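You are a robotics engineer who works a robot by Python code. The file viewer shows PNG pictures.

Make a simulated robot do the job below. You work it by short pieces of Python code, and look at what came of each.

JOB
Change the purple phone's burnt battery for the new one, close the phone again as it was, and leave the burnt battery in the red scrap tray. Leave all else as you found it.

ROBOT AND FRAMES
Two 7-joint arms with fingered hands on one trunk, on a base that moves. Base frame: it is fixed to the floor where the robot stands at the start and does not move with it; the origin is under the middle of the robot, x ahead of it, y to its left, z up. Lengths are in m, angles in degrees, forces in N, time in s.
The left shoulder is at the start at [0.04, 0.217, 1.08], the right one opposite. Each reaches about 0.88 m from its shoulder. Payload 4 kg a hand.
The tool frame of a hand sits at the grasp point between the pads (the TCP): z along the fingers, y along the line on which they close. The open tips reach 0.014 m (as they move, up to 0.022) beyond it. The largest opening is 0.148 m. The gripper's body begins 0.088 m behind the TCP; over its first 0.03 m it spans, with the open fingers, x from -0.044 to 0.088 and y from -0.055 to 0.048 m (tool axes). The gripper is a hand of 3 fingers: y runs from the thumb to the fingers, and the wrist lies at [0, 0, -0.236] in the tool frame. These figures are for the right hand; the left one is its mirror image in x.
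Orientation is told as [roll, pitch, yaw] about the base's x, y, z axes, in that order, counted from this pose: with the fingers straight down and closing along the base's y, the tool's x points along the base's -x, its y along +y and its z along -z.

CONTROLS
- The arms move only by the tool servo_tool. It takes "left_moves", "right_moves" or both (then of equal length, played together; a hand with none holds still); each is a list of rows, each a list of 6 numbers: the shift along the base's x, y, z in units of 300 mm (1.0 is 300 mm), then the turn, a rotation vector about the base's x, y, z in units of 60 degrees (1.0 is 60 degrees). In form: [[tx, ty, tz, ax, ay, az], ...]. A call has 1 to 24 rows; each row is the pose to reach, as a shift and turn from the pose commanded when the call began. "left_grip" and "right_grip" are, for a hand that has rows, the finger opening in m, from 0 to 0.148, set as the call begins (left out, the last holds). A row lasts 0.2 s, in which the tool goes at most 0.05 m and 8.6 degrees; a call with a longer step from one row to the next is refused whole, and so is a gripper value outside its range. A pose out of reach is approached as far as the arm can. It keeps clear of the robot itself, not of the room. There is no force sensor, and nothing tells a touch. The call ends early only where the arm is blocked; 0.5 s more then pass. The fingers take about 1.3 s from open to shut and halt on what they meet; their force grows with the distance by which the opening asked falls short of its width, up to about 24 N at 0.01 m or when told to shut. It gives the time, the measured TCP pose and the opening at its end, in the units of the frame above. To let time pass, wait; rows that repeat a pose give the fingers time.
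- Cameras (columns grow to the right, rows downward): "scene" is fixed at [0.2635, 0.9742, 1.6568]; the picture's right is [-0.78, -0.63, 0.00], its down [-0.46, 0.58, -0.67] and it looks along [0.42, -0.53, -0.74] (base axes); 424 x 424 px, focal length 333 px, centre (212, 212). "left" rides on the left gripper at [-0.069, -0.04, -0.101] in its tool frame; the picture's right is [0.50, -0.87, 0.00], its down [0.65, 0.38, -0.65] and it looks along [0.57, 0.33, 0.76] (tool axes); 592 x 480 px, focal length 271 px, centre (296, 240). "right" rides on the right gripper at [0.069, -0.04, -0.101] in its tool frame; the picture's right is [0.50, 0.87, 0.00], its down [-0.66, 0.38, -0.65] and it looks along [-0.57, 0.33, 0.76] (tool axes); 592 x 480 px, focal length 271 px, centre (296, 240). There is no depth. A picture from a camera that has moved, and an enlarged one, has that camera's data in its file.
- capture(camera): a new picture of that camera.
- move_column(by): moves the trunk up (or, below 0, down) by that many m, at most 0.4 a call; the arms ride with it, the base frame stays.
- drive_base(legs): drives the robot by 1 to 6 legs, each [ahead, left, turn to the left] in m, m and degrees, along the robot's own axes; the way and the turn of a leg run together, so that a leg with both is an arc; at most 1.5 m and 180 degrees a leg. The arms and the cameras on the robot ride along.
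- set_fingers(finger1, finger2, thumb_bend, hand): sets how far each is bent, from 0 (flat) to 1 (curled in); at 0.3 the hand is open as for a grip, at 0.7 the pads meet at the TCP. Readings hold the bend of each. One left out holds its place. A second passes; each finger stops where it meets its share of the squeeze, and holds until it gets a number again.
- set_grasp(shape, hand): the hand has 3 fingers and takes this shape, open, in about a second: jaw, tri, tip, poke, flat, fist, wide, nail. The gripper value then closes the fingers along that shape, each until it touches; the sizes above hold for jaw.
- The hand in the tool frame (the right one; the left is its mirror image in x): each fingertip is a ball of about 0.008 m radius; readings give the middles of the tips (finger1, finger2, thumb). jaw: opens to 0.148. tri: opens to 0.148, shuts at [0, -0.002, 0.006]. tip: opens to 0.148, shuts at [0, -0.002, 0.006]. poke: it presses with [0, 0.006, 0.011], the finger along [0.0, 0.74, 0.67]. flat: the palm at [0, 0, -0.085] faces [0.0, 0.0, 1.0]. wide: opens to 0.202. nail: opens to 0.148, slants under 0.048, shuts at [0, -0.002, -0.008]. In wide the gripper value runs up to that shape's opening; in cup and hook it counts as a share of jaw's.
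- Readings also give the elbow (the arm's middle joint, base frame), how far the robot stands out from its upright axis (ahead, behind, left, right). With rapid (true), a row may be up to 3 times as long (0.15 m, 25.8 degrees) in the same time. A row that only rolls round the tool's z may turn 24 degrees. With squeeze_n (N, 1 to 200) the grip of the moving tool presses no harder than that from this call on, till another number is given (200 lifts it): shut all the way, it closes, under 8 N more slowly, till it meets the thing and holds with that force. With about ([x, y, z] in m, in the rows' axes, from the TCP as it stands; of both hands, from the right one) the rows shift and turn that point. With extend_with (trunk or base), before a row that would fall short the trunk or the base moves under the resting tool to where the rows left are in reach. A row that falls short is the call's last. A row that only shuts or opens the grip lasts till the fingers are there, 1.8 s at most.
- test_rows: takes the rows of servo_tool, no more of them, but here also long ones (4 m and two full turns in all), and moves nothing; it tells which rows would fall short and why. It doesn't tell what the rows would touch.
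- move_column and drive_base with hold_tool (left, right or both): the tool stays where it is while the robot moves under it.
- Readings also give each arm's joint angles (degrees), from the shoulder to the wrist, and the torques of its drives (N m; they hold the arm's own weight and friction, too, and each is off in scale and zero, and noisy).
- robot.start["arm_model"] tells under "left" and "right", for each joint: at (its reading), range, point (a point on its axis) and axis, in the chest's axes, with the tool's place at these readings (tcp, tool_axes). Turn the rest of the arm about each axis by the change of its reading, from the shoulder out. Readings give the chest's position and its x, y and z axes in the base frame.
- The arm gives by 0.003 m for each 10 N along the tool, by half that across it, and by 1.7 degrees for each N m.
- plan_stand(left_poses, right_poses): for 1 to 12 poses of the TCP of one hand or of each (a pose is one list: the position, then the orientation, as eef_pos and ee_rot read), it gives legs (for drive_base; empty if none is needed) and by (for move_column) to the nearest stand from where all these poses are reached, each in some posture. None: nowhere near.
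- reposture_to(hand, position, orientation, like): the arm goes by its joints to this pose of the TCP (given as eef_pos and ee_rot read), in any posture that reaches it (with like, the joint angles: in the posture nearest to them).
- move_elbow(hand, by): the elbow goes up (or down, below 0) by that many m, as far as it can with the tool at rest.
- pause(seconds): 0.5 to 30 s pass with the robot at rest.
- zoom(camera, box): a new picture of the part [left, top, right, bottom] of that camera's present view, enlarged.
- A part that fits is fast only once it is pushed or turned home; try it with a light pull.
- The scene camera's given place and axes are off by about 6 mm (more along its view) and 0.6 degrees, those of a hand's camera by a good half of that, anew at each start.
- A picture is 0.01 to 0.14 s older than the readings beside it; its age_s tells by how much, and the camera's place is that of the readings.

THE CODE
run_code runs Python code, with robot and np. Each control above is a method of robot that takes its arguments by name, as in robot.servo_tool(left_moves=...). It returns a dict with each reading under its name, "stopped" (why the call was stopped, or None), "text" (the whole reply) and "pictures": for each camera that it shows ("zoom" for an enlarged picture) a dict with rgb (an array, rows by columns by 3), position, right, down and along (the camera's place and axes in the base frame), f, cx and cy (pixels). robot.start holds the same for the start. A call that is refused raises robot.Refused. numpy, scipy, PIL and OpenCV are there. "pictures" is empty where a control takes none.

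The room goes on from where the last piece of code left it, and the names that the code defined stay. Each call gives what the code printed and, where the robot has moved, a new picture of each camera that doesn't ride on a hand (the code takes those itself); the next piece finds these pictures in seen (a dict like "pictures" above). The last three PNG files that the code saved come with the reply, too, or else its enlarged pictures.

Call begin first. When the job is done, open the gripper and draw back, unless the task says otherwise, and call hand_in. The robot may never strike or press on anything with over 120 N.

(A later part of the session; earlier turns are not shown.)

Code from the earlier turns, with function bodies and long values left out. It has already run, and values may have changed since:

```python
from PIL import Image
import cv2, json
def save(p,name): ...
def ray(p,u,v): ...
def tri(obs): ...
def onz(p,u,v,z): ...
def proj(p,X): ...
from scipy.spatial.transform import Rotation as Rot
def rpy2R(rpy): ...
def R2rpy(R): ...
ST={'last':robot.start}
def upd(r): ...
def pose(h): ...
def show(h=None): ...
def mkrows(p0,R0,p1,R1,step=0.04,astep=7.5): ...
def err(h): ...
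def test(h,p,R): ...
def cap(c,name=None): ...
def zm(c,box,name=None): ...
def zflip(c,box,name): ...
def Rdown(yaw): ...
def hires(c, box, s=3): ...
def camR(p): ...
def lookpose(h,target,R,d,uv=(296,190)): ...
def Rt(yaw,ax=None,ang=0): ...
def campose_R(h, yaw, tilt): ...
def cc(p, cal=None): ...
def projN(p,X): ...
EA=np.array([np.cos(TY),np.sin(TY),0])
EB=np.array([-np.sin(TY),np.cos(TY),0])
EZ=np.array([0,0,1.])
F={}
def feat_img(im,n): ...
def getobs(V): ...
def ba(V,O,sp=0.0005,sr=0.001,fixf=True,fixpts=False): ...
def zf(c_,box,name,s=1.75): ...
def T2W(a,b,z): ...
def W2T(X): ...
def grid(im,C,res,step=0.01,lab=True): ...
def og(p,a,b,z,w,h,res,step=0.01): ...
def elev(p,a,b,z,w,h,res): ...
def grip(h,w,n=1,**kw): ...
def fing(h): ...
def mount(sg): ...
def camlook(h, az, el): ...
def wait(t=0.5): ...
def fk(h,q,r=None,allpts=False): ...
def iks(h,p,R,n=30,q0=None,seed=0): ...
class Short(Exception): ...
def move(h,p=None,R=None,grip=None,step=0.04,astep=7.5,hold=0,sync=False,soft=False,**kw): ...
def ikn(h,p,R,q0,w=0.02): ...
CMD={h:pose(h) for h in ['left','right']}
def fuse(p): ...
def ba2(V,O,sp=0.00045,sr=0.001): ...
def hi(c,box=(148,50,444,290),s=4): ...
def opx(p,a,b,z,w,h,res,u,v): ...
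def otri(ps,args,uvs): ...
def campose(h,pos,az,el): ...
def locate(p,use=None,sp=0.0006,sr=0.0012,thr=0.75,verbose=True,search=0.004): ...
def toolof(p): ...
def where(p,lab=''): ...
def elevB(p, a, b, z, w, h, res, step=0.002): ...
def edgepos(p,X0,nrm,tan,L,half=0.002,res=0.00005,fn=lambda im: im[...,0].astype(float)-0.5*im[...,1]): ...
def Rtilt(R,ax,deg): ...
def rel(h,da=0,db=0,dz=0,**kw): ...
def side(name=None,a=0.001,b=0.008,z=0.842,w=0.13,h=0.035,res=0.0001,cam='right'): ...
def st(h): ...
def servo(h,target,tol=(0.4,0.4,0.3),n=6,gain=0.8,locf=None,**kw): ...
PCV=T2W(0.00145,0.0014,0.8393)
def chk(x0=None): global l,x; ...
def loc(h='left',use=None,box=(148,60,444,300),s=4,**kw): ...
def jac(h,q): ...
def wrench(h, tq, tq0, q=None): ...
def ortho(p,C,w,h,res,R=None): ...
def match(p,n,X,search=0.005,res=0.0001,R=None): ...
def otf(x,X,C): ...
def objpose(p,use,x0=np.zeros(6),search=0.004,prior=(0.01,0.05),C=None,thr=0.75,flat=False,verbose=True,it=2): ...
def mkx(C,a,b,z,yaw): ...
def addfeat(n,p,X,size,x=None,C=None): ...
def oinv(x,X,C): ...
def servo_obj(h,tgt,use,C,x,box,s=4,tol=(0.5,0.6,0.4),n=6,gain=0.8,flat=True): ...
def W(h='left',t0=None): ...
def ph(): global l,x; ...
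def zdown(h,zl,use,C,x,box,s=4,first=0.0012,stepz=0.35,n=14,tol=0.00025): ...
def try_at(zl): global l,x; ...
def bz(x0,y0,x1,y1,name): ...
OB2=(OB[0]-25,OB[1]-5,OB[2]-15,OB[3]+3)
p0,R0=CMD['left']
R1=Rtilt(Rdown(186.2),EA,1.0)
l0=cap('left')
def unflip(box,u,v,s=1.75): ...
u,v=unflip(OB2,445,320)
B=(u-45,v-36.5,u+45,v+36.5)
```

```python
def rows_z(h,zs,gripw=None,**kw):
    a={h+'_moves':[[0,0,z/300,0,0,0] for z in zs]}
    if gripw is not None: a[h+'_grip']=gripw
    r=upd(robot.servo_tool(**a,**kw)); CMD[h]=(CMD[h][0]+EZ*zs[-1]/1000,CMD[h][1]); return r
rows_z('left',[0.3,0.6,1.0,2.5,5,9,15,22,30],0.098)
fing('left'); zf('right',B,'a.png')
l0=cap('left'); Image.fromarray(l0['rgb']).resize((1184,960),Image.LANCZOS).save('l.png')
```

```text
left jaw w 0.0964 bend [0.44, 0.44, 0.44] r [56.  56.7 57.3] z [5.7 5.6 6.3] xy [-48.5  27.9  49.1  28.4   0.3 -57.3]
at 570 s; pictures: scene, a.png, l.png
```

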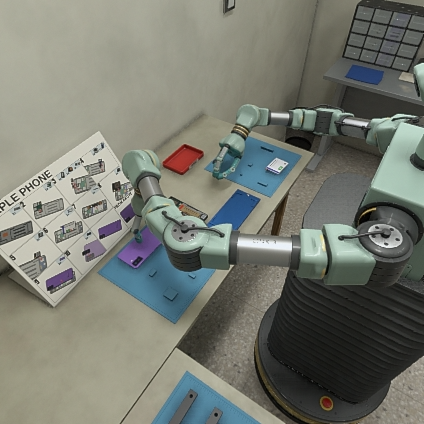

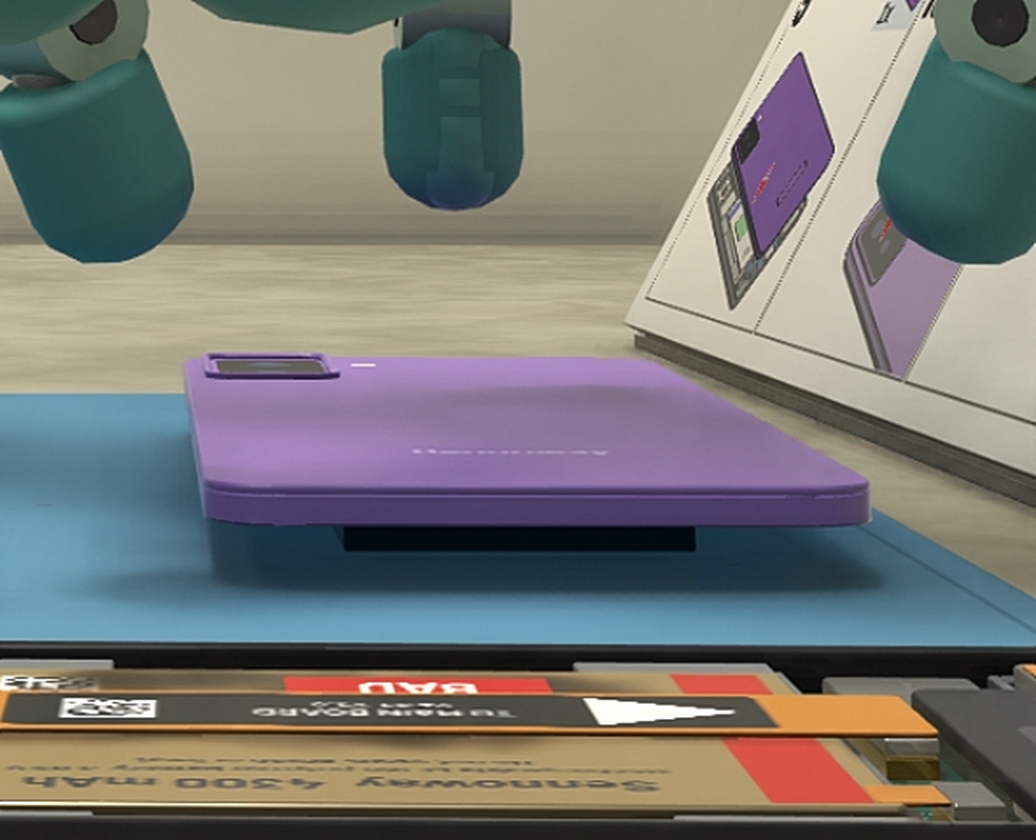

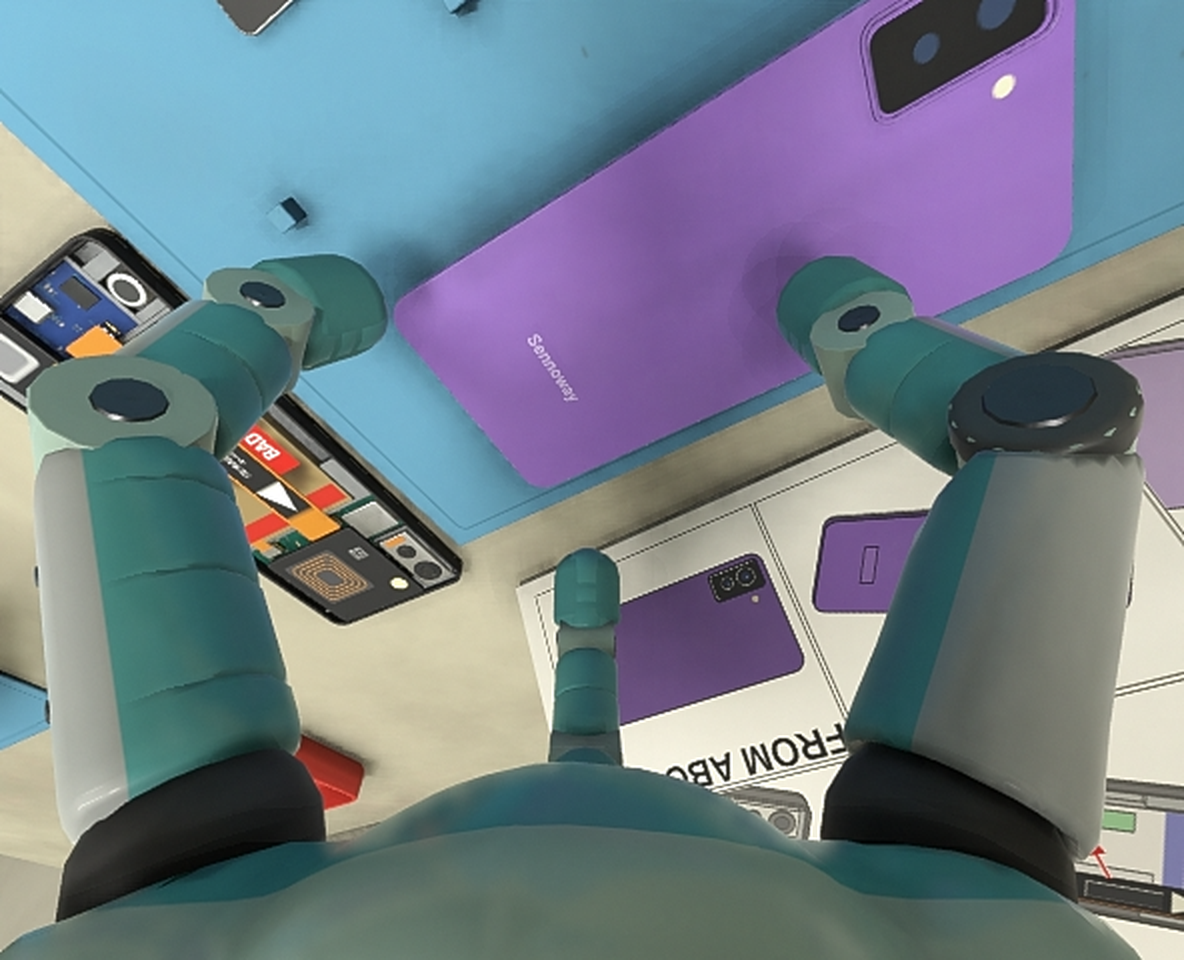

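```python
print({k:np.round(W2T(v)*1000,1) for k,v in F.items()})
```

```text
{'F': array([ -8.6,  71.3, 839.3]), 'L1': array([-24.2,  70.8, 841.5]), 'L2': array([-24.1,  57.6, 841.5]), 'SL': array([  1.5,  98.4, 831.6]), 'SR': array([  1.4, -96. , 831.6]), 'T': array([  1.8, -51.7, 838.5]), 'T1': array([ -5.3, -50.7, 839.4]), 'T2': array([  7.2, -51. , 839.4]), 'W1': array([-24.2,  70.8, 839.4]), 'W2': array([-24.2,  57.6, 839.4])}
at 570 s; pictures: none, as the robot has not moved
```

```python
def tipsW(h,p,R):
    t=np.array(ST['last'][h+'_fingertips']); return np.round([W2T(p+R@x)*1000 for x in t],1)
Rv=camlook('left',276,60); pv=lookpose('left',T2W(0.148,0.095,0.828),Rv,0.15,(296,115))
print(W2T(pv)*1000,R2rpy(Rv),tipsW('left',pv,Rv))
rel('left',0,0,25)
move('left',pv+EZ*0.02,Rv); move('left',pv,Rv); wait()
P1=hi('left',(99,0,493,240),4.51)
Image.fromarray(og(P1,0.148,0.095,0.828,0.10,0.18,0.000125)).rotate(90,expand=True).save('a.png')
```

```text
[148.0332  49.3983 863.252 ] [ -5.4379  -9.3212 126.4444] [[ 99.6  78.  862.9]
 [148.   -5.3 847.1]
 [197.8  78.5 862.4]]
tile off 2 0 0.09999999999999432 -0.6000000000001364 1223.8 1223.1
tile off 3 0 -0.39999999999997726 0.0 1223.1 1223.1
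tile off 0 1 0.2999999999999545 -1.1368683772161603e-13 1222.7 1223.1
tile off 1 1 0.10000000000002274 -1.1368683772161603e-13 1222.7 1223.1
tile off 2 1 -0.4000000000000057 -1.1368683772161603e-13 1222.7 1223.1
tile off 3 1 -0.8999999999999773 -1.1368683772161603e-13 1222.7 1223.1
tile off 2 2 0.09999999999999432 -0.2000000000000881 1223.8 1223.1
tile off 3 2 -0.39999999999997726 -0.2000000000000881 1223.1 1223.1
at 575 s; pictures: scene, a.png
```

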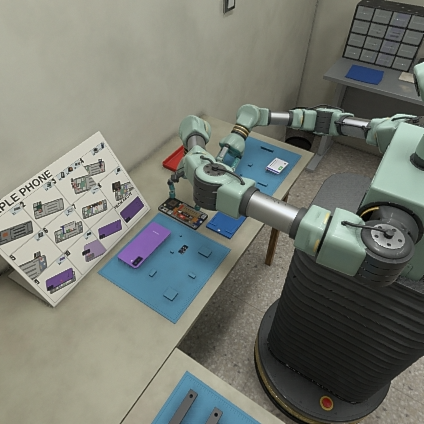

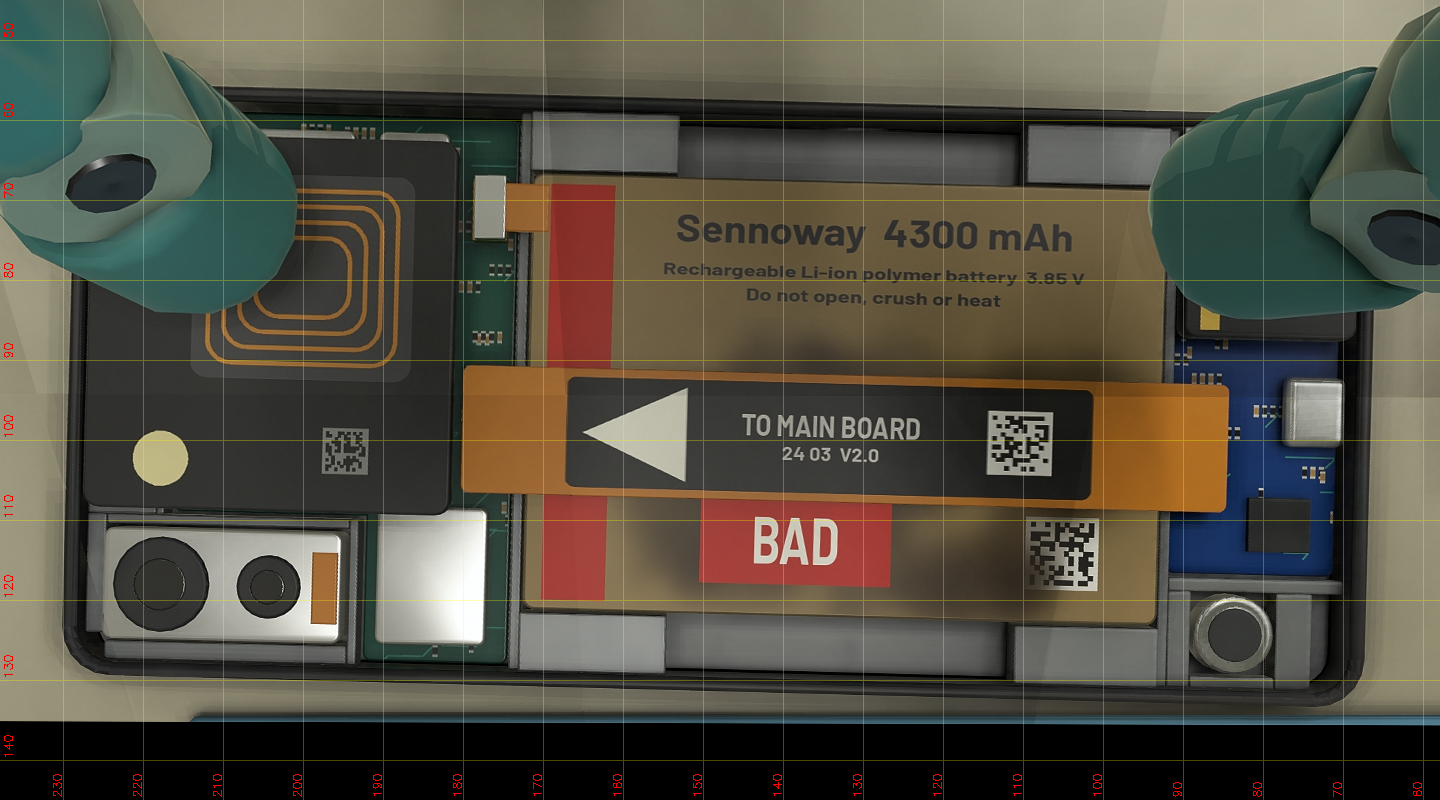

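```python
TG=T2W(0.148,0.095,0.828)
rel('left',0,0,20,grip=0.148)
Rv=camlook('left',276,60); pv=lookpose('left',TG,Rv,0.155,(296,105)); print(tipsW('left',pv,Rv))
move('left',pv,Rv); wait()
P1=hi('left',(148,0,444,240),4)
Rv2=camlook('left',276,28); pv2=lookpose('left',TG,Rv2,0.16,(296,125)); print(W2T(pv2)*1000,R2rpy(Rv2),tipsW('left',pv2,Rv2))
print(test('left',pv2,Rv2))
Rr=camlook('right',96,28); pr=lookpose('right',TG,Rr,0.16,(296,125)); print(W2T(pr)*1000,R2rpy(Rr),tipsW('right',pr,Rr))
print(test('right',pr,Rr))
Image.fromarray(og(P1,0.148,0.095,0.828,0.10,0.18,0.000125)).rotate(90,expand=True).save('a.png')
```

```text
[[ 76.9  86.2 870.3]
 [148.5 -34.5 847.5]
 [218.7  86.2 870.1]]
[148.0332  84.9418 886.9729] [ 10.9872  18.2681 127.7726] [[ 76.9 120.6 866.7]
 [148.5   6.2 911.3]
 [218.7 120.5 866.5]]
every row is in reach
left fingertips at the last pose, as now bent (base frame): [[0.753, 0.461, 0.867], [0.836, 0.354, 0.911], [0.895, 0.475, 0.866]]
[148.0332 105.0582 886.9729] [ 10.9872 -18.2681  64.2274] [[143.1 105.3 880.5]
 [148.2 112.7 884.2]
 [153.2 104.3 881.3]]
right hand would fall short: row 4, 5, 6 (row 4: the arm would meet the other arm; short by 0.005 m and 1.0 degrees; no clear posture reaches the last pose from here; it does with the base 0.071 m ahead and 0.071 to the left; it does with the tool turned by [27.0, -11.0, -5.0] degrees about the base axes; with extend_with the robot looks for a place from which the rows are in reach)
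right fingertips at the last pose, as now bent (base frame): [[0.822, 0.451, 0.88], [0.826, 0.459, 0.883], [0.832, 0.451, 0.881]]
at 577 s; pictures: scene, a.png
```

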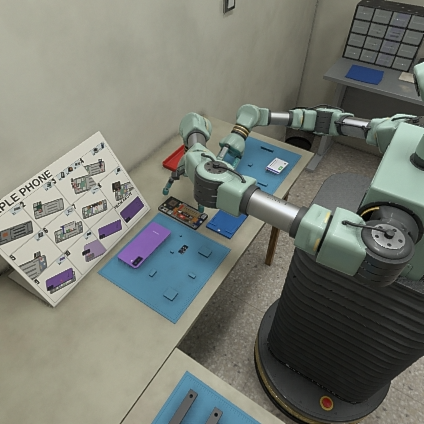

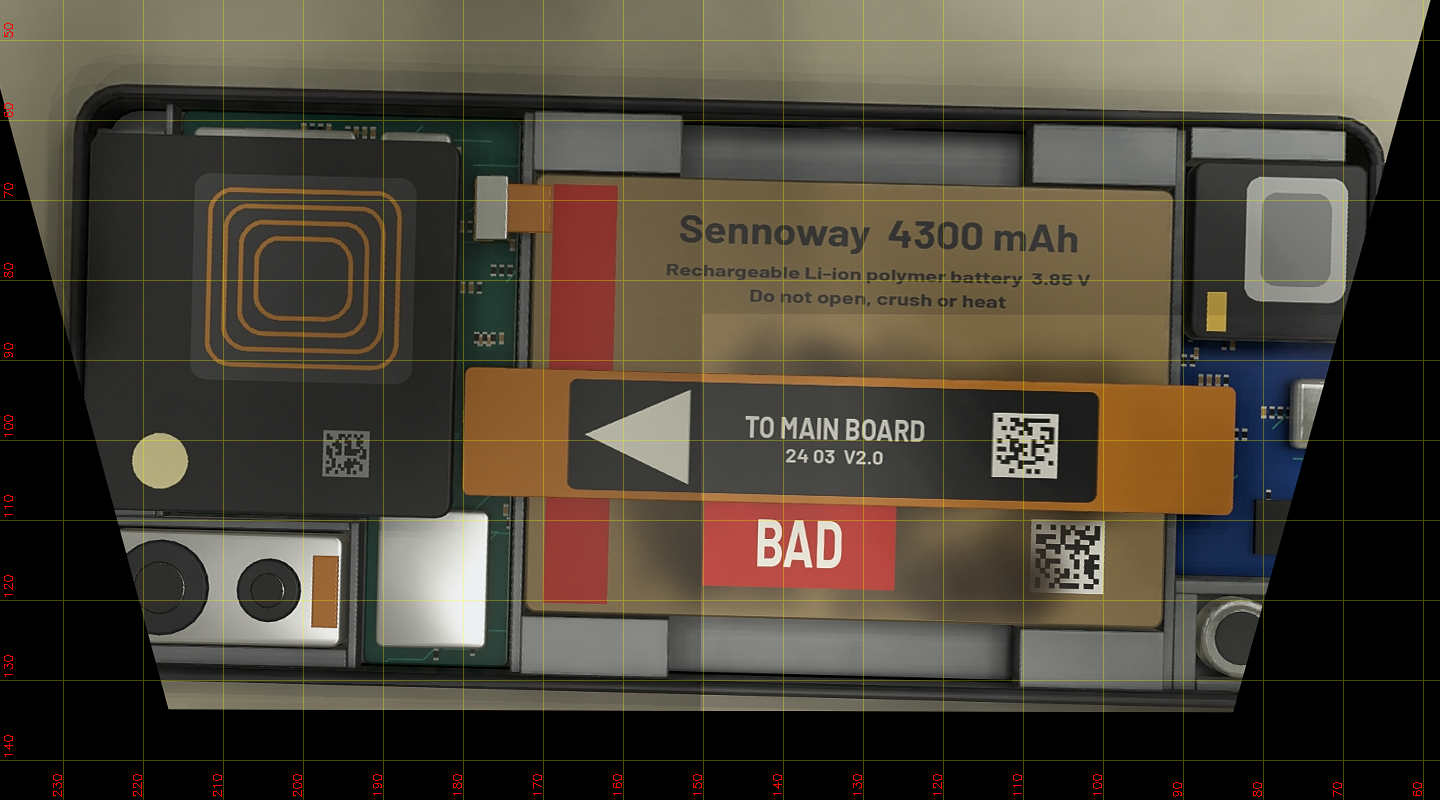

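```python
WB=(74,0,518,240)
P1=hi('left',WB,4)
move('left',pv2,Rv2); wait(); P2=hi('left',WB,4)
Rv3=camlook('left',6,30); pv3=lookpose('left',T2W(0.135,0.095,0.828),Rv3,0.16,(296,125)); print(W2T(pv3)*1000,R2rpy(Rv3),tipsW('left',pv3,Rv3))
Image.fromarray(P2['rgb'][::-1,::-1]).save('a.png')
Image.fromarray(og(P2,0.148,0.095,0.828,0.10,0.18,0.000125)).rotate(90,expand=True).save('b.png')
print(ST['last']['left_joint angles'] if 'left_joint angles' in ST['last'] else [k for k in ST['last']])
```

```text
[147.1102  95.0332 886.5859] [   9.8887   16.5648 -142.5563] [[110.8  23.9 867.6]
 [226.7  95.5 908.2]
 [110.8 165.7 867.4]]
[79.3, 26.0, -75.1, 71.0, -116.8, 98.4, 42.1]
at 580 s; pictures: scene, a.png, b.png
```

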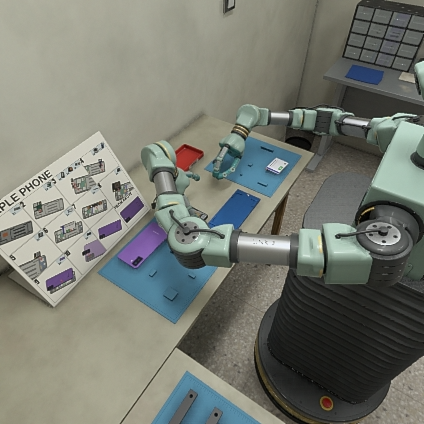

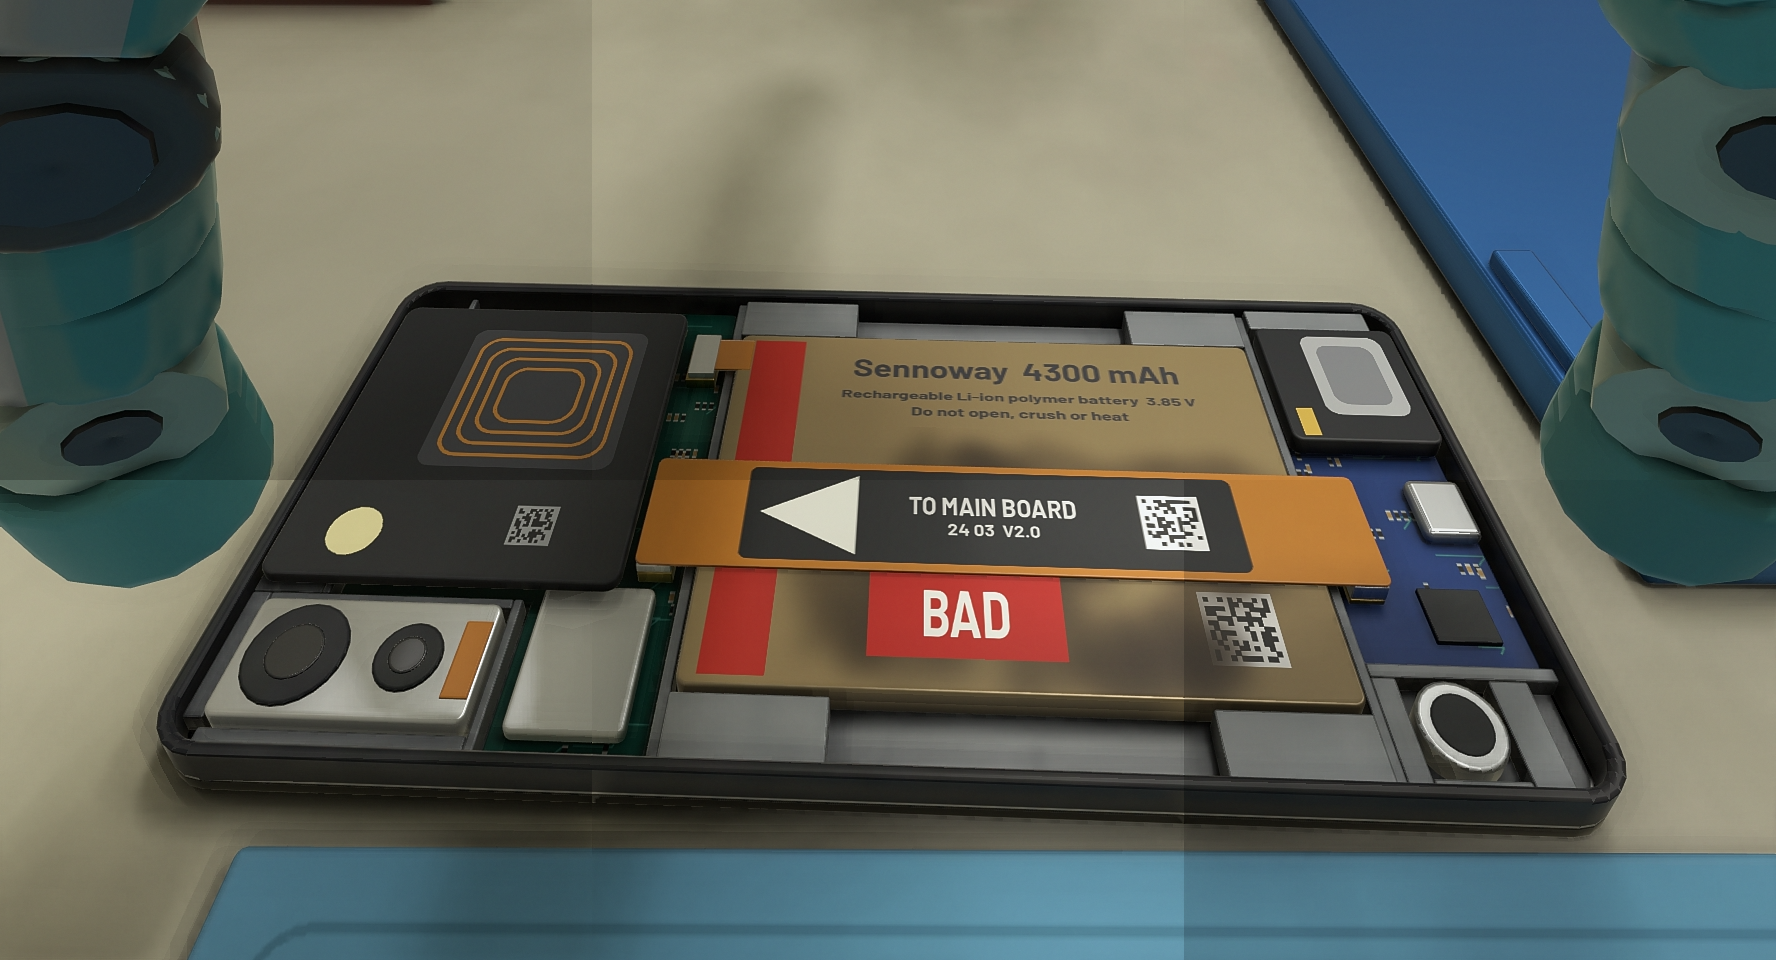

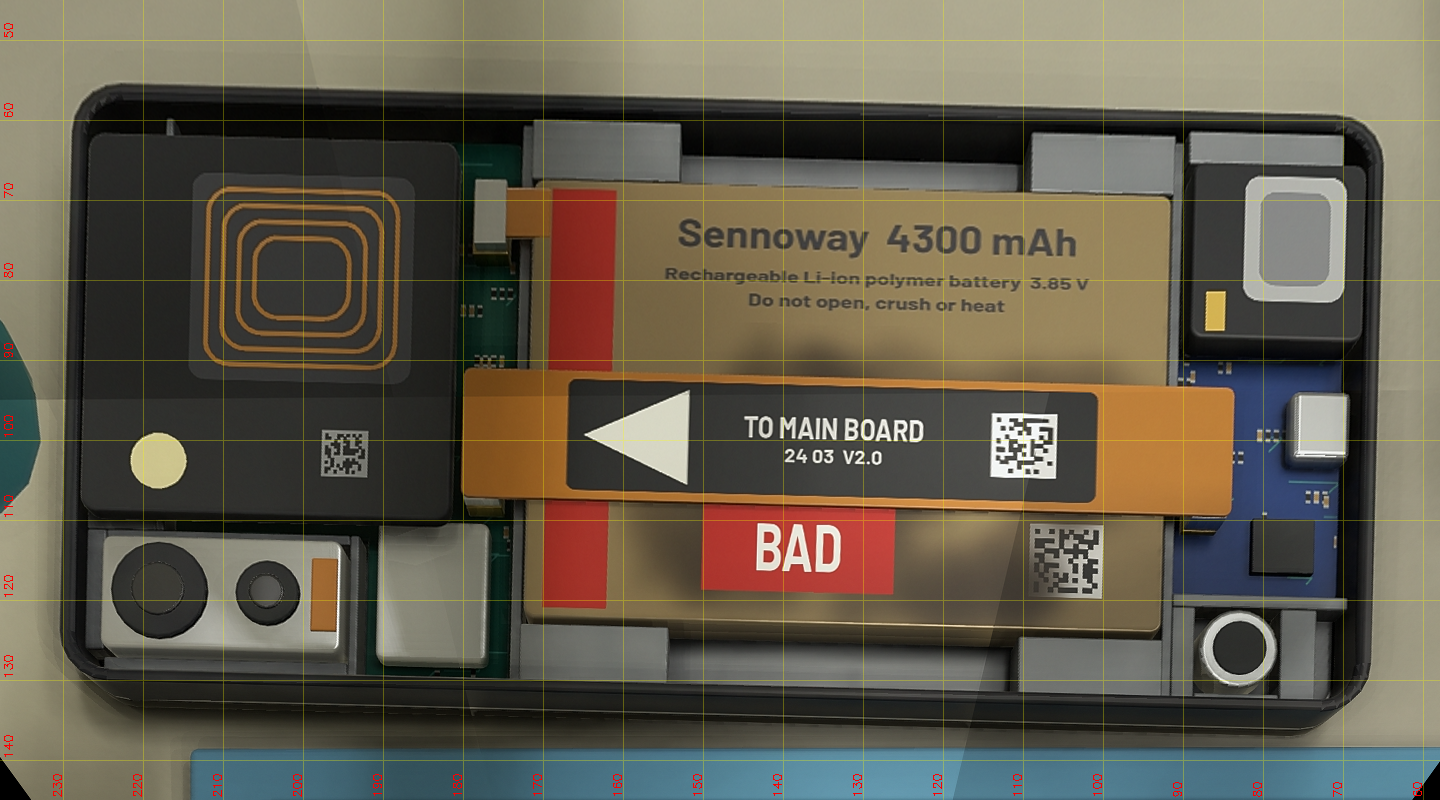

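```python
move('left',pv3,Rv3); wait(); P3=hi('left',(148,0,444,240),4)
Image.fromarray(P3['rgb'][::-1,::-1]).save('a.png')
def gray(im): return cv2.GaussianBlur(cv2.cvtColor(im,cv2.COLOR_RGB2GRAY).astype(np.float32),(0,0),1.0)
def mtri(ps,a,b,z,size,search=0.003,res=0.0001,verbose=True):
    X=T2W(a/1000,b/1000,z/1000)
    for it in range(2):
        T=gray(ortho(ps[0],X,size,size,res)); obs=[(cc(ps[0]),*projN(ps[0],X))]; sc=[]
        for p in ps[1:]:
            I=gray(ortho(p,X,size+2*search,size+2*search,res)); m=cv2.matchTemplate(I,T,cv2.TM_CCOEFF_NORMED); j,i=np.unravel_index(m.argmax(),m.shape)
            if not(0<i<m.shape[1]-1 and 0<j<m.shape[0]-1) or m.max()<0.6: sc.append(0); continue
            di=0.5*(m[j,i-1]-m[j,i+1])/(m[j,i-1]-2*m[j,i]+m[j,i+1]); dj=0.5*(m[j-1,i]-m[j+1,i])/(m[j-1,i]-2*m[j,i]+m[j+1,i])
            du=(i+di-(m.shape[1]-1)/2)*res; dv=(j+dj-(m.shape[0]-1)/2)*res
            obs.append((cc(p),*projN(p,X-du*EB-dv*EA))); sc.append(round(float(m.max()),2))
        if len(obs)<2: print('no match'); return None,None
        X,e=tri(obs)
    if verbose: print(np.round(W2T(X)*1000,2),np.round(np.array(e)*1000,2),sc)
    return X,obs
PT={'cQ':(194.8,101.7,828,0.008),'cY':(217.8,102.6,828,0.010),'cC':(200,79.8,828,0.018),'fT':(157.5,99.5,828,0.012),'fQ':(109.8,100.7,828,0.010),'fM':(133,100,828,0.010),
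    'bB':(138,113.3,827.1,0.008),'bQ':(104.4,114.6,827.1,0.009),'bS':(147,74,827.1,0.009),'bM':(108,75,827.1,0.009),'spk':(86,84,828,0.007),'spg':(76,75,828,0.016),'cam':(204.4,118.8,827.5,0.009),'cor':(197.4,118.9,827.5,0.009),'vib':(82.7,124.7,826.5,0.009),'cap':(176.8,87.4,824,0.004),'chip':(77.5,111,824.5,0.009),'usb':(73,97,826,0.009)}
TR={}
for n,v in PT.items():
    print(n,end=' '); TR[n]=mtri([P1,P2,P3],*v)
```

```text
cQ [194.89 101.81 827.88] [0.06 0.18 0.19] [0.99, 0.97]
cY [217.92 102.72 827.91] [0.07 0.17 0.18] [1.0, 1.0]
cC [200.11  79.88 827.88] [0.06 0.19 0.2 ] [0.96, 0.93]
fT [157.54  99.57 827.75] [0.04 0.2  0.21] [1.0, 1.0]
fQ [109.76 100.73 827.73] [0.02 0.21 0.22] [0.96, 0.98]
fM [133.   100.05 827.79] [0.03 0.2  0.21] [0.98, 0.98]
bB [138.01 113.35 827.09] [0.02 0.19 0.21] [0.99, 0.99]
bQ [104.38 114.63 827.03] [0.01 0.19 0.2 ] [0.98, 0.98]
bS [147.06  74.06 827.1 ] [0.04 0.22 0.23] [0.94, 0.98]
bM [108.04  75.05 827.09] [0.03 0.22 0.23] [0.97, 0.88]
spk [ 85.97  84.   827.86] [0.02 0.22 0.22] [0.98, 0.9]
spg [ 76.22  75.01 828.09] [0.08 0.08] [0.98, 0]
cam [204.5  118.96 827.27] [0.07 0.16 0.2 ] [0.93, 0.96]
cor [197.49 119.07 827.09] [0.07 0.19 0.24] [0.91, 0.69]
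vib [ 82.51 124.78 825.91] [0.03 0.03] [0.85, 0]
cap [176.84  87.58 823.67] [0.11 0.11] [0, 0.81]
chip no match
usb [ 72.95  96.99 825.74] [0.03 0.03] [0.86, 0]
at 583 s; pictures: scene, a.png
```

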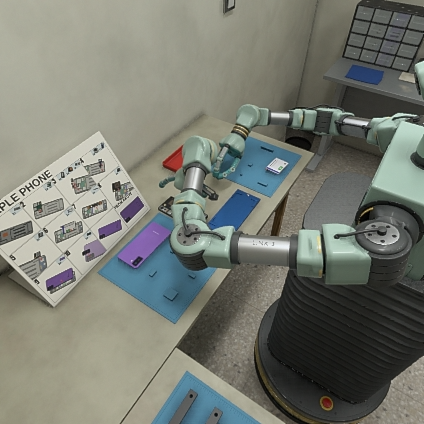

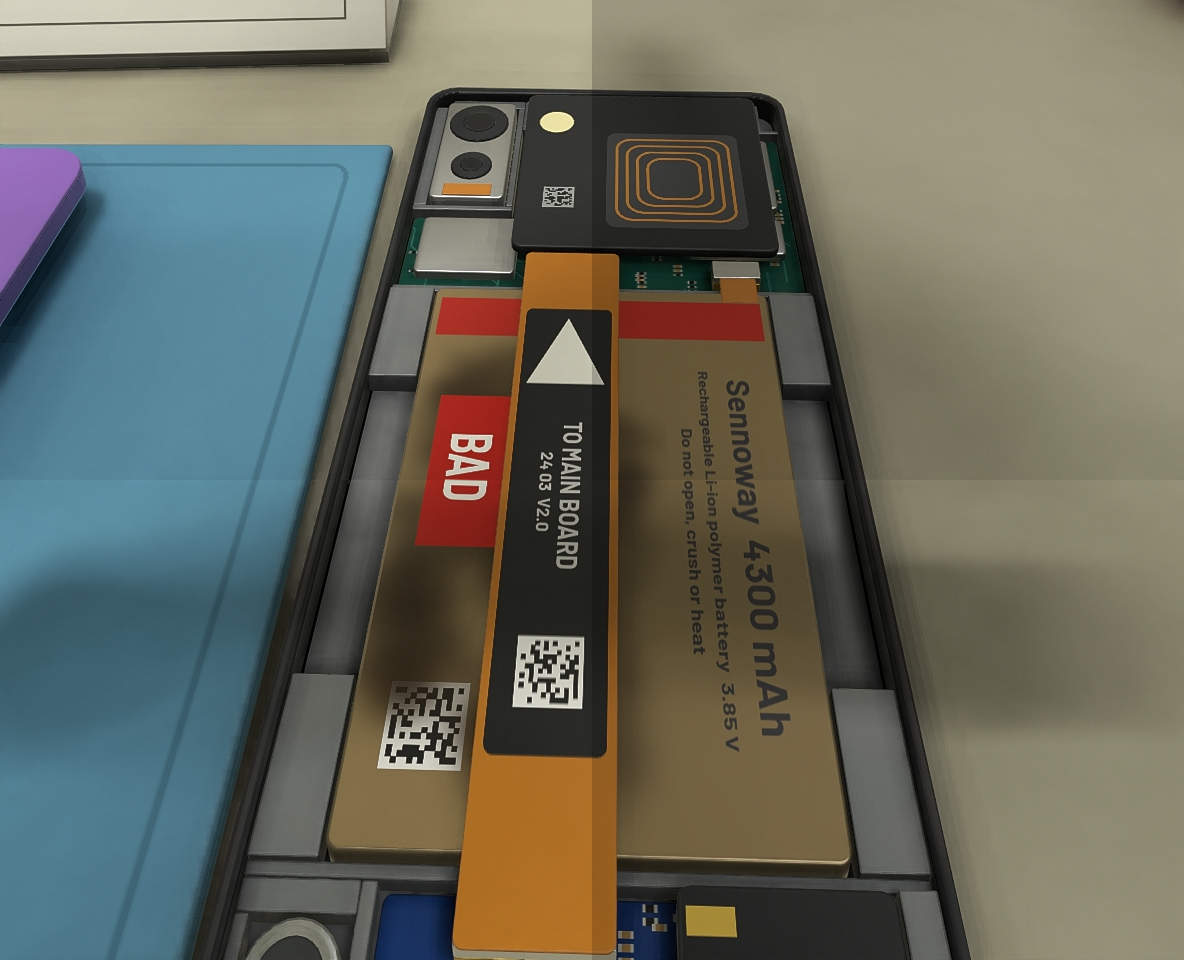

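```python
xf=mkx(PCV,0.1478,0.0951,0.8295,-91.39)
def ogo(p,x,a,b,z,w,h,res,step=0.005,C=None,alpha=0.25):
    C=PCV if C is None else C
    X=otf(x,T2W(a,b,z),C); im=ortho(p,X,w,h,res,Rot.from_rotvec(x[3:]).as_matrix()); ov=im.copy(); nv,nu=im.shape[:2]
    for k in np.arange(np.ceil((b-w/2)/step),(b+w/2)/step):
        u=int(round(nu/2-(k*step-b)/res-0.5)); cv2.line(ov,(u,0),(u,nv),(0,255,255),1)
    for k in np.arange(np.ceil((a-h/2)/step),(a+h/2)/step):
        v=int(round(nv/2-(k*step-a)/res-0.5)); cv2.line(ov,(0,v),(nu,v),(0,255,255),1)
    im=cv2.addWeighted(im,1-alpha,ov,alpha,0)
    for k in np.arange(np.ceil((b-w/2)/step),(b+w/2)/step):
        u=int(round(nu/2-(k*step-b)/res)); cv2.putText(im,'%g'%round(k*step*1000,1),(u+1,10),0,0.35,(255,0,0),1)
    for k in np.arange(np.ceil((a-h/2)/step),(a+h/2)/step):
        v=int(round(nv/2-(k*step-a)/res)); cv2.putText(im,'%g'%round(k*step*1000,1),(1,v-2),0,0.35,(255,0,0),1)
    return im
Image.fromarray(ogo(P1,xf,0.00145,0.0014,0.8380,0.176,0.088,0.0001)).save('a.png')
Image.fromarray(ogo(P2,xf,0.00145,0.0014,0.8380,0.176,0.088,0.0001)).save('b.png')
```

```text
at 583 s; pictures: a.png, b.png
```

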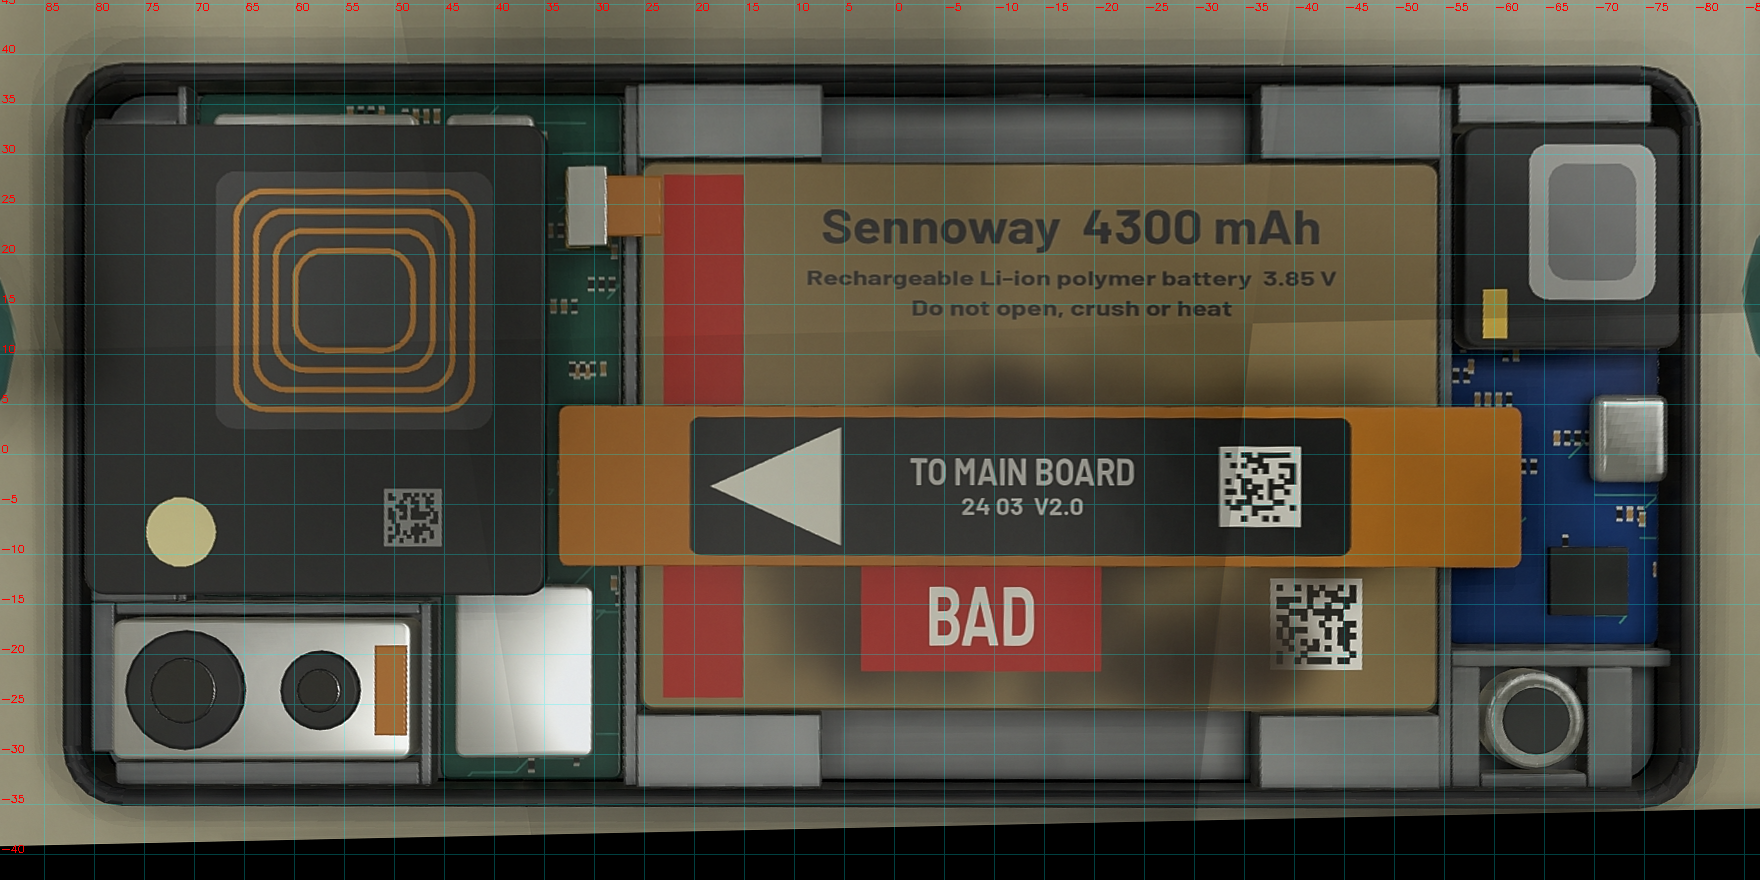

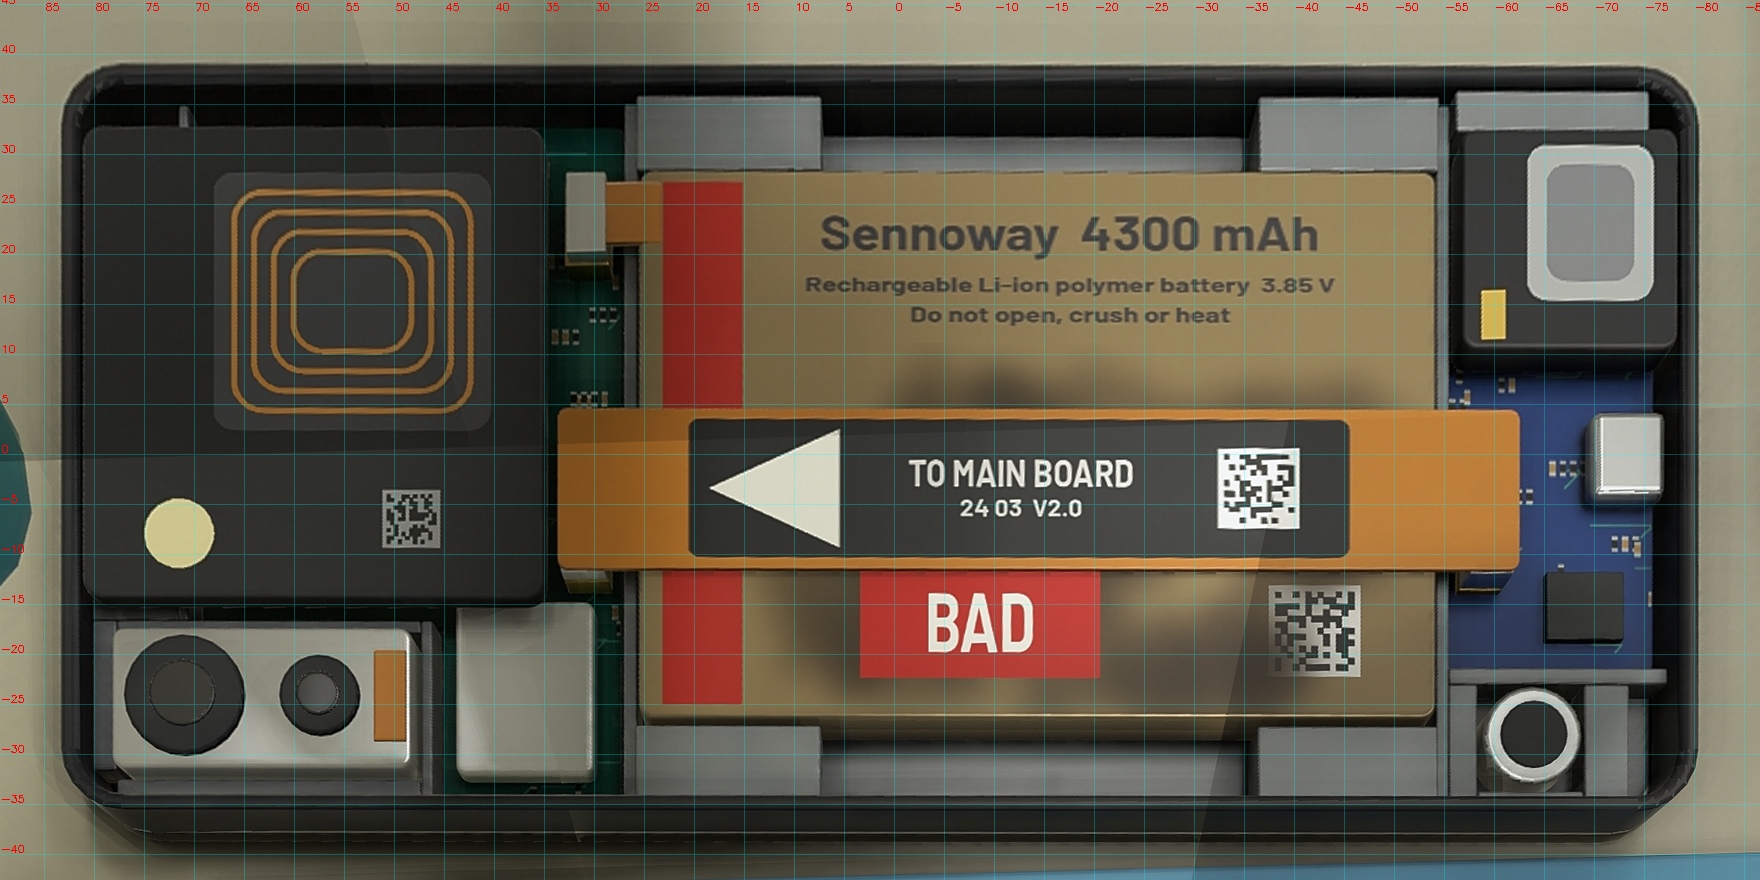

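```python
xf=mkx(PCV,0.1477,0.0947,0.8295,-91.5)
SZ={'cQ':0.008,'cY':0.010,'cC':0.016,'fT':0.012,'fQ':0.010,'fM':0.010,'bB':0.008,'bQ':0.009,'bS':0.009,'bM':0.009,'spk':0.006,'spg':0.014,'cam':0.009,'cor':0.008}
for n,s_ in SZ.items():
    Xw=TR[n][0]
    if n=='spg': Xw=onz(cc(P1),*projN(P1,Xw),0.82787)
    X=oinv(xf,Xw,PCV); addfeat(n,P1,X,s_,xf,PCV); print(n,np.round(W2T(X)*1000,2))
FRM=['cQ','cY','cC','spk','spg','cam']; FLX=['fT','fQ','fM']; BAT=['bB','bQ','bS','bM']
for p in (P1,P2,P3): objpose(p,FRM+FLX+BAT,xf,C=PCV)
Image.fromarray(ogo(P1,xf,0.00145,0.0014,0.8369,0.176,0.088,0.0001)).save('a.png')
```

```text
cQ [ -6.89  48.39 837.68]
cY [ -8.41  71.39 837.71]
cC [ 14.89  54.18 837.68]
fT [ -3.68  11.11 837.55]
fQ [ -3.58 -36.69 837.53]
fM [ -3.51 -13.43 837.59]
bB [-16.94  -8.78 836.89]
bQ [-17.34 -42.43 836.83]
bS [ 22.1   1.3 836.9]
bM [ 22.13 -37.73 836.89]
spk [ 13.76 -60.02 837.66]
spg [ 23.05 -69.64 837.67]
cam [-24.29  57.55 837.07]
cor [-24.22  50.54 836.89]
obj ['cQ', 'cY', 'cC', 'spk', 'spg', 'cam', 'fT', 'fQ', 'fM', 'bB', 'bQ', 'bS', 'bM'] at [147.7  94.7 829.5] shift [146.25  93.3   -9.8 ] yaw,pitch,roll [-91.5   0.   -0. ] res 0.01
obj ['cQ', 'cY', 'cC', 'spk', 'spg', 'cam', 'fT', 'fQ', 'fM', 'bB', 'bQ', 'bS', 'bM'] at [147.85  94.61 829.58] shift [146.4   93.21  -9.72] yaw,pitch,roll [-91.43  -0.03   0.04] res 0.25
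obj ['cQ', 'cY', 'cC', 'spk', 'cam', 'fT', 'fQ', 'fM', 'bB', 'bQ', 'bS', 'bM'] at [147.6   94.89 829.4 ] shift [146.15  93.49  -9.9 ] yaw,pitch,roll [-91.49   0.04   0.04] res 0.33
at 583 s; pictures: a.png
```

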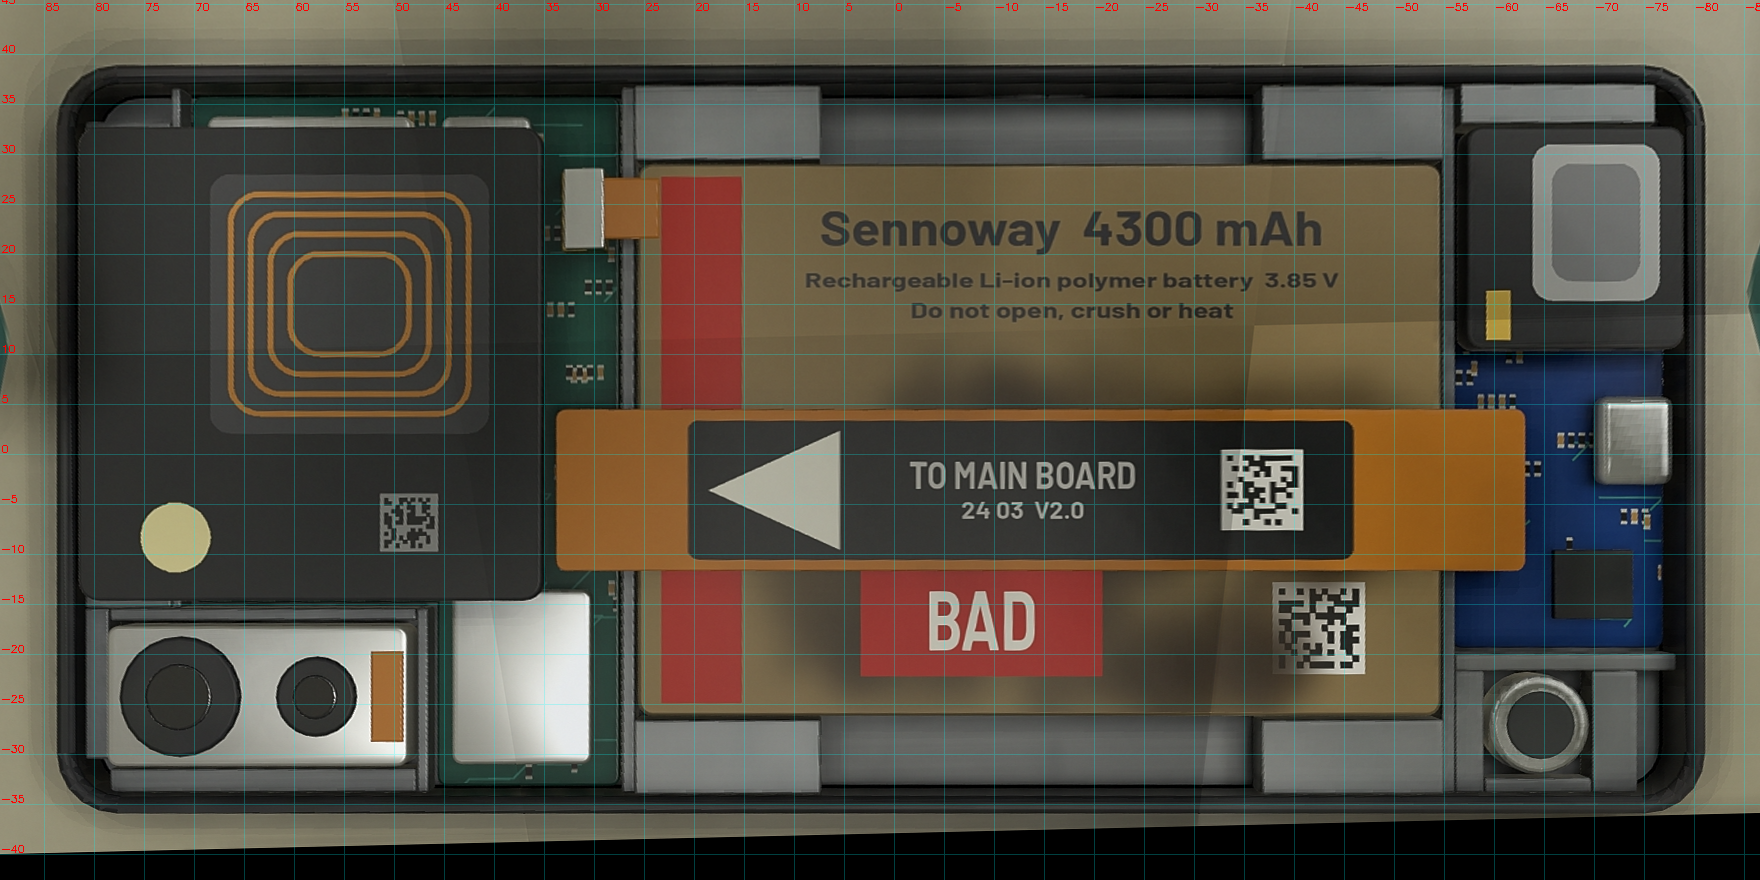

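```python
ALL=FRM+FLX+BAT
def Rx(x,yaw): return Rot.from_rotvec(x[3:]).as_matrix()@Rdown(yaw)
def Px(x,a,b,z): return otf(x,T2W(a/1000,b/1000,z/1000),PCV)
move('left',Px(xf,-13.6,1.4,900),Rdown(100),grip=0.125)
move('left',Px(xf,-13.6,1.4,875),Rx(xf,96)); wait()
print(ST['last']['left_joint angles']); fing('left')
l0=cap('left'); Image.fromarray(l0['rgb']).resize((1184,960),Image.LANCZOS).save('l.png')
for n in ALL: print(n,np.round(projN(l0,otf(xf,F[n],PCV))),end=' ')
zf('right',OB2,'a.png')
```

```text
[93.8, 18.4, -105.5, 68.1, -109.5, 93.6, -71.7]
left jaw w 0.1216 bend [0.37, 0.36, 0.37] r [69.6 70.6 70.3] z [5.1 5.4 6.3] xy [-60.1  35.1  61.5  34.6  -0.4 -70.3]
cQ [255.  95.] cY [221.  45.] cC [289.  54.] spk [374. 232.] spg [392. 236.] cam [214.  96.] fT [300. 157.] fQ [336. 218.] fM [320. 191.] bB [297. 194.] bQ [321. 231.] bS [351. 149.] bM [375. 202.]
at 590 s; pictures: scene, l.png, a.png
```

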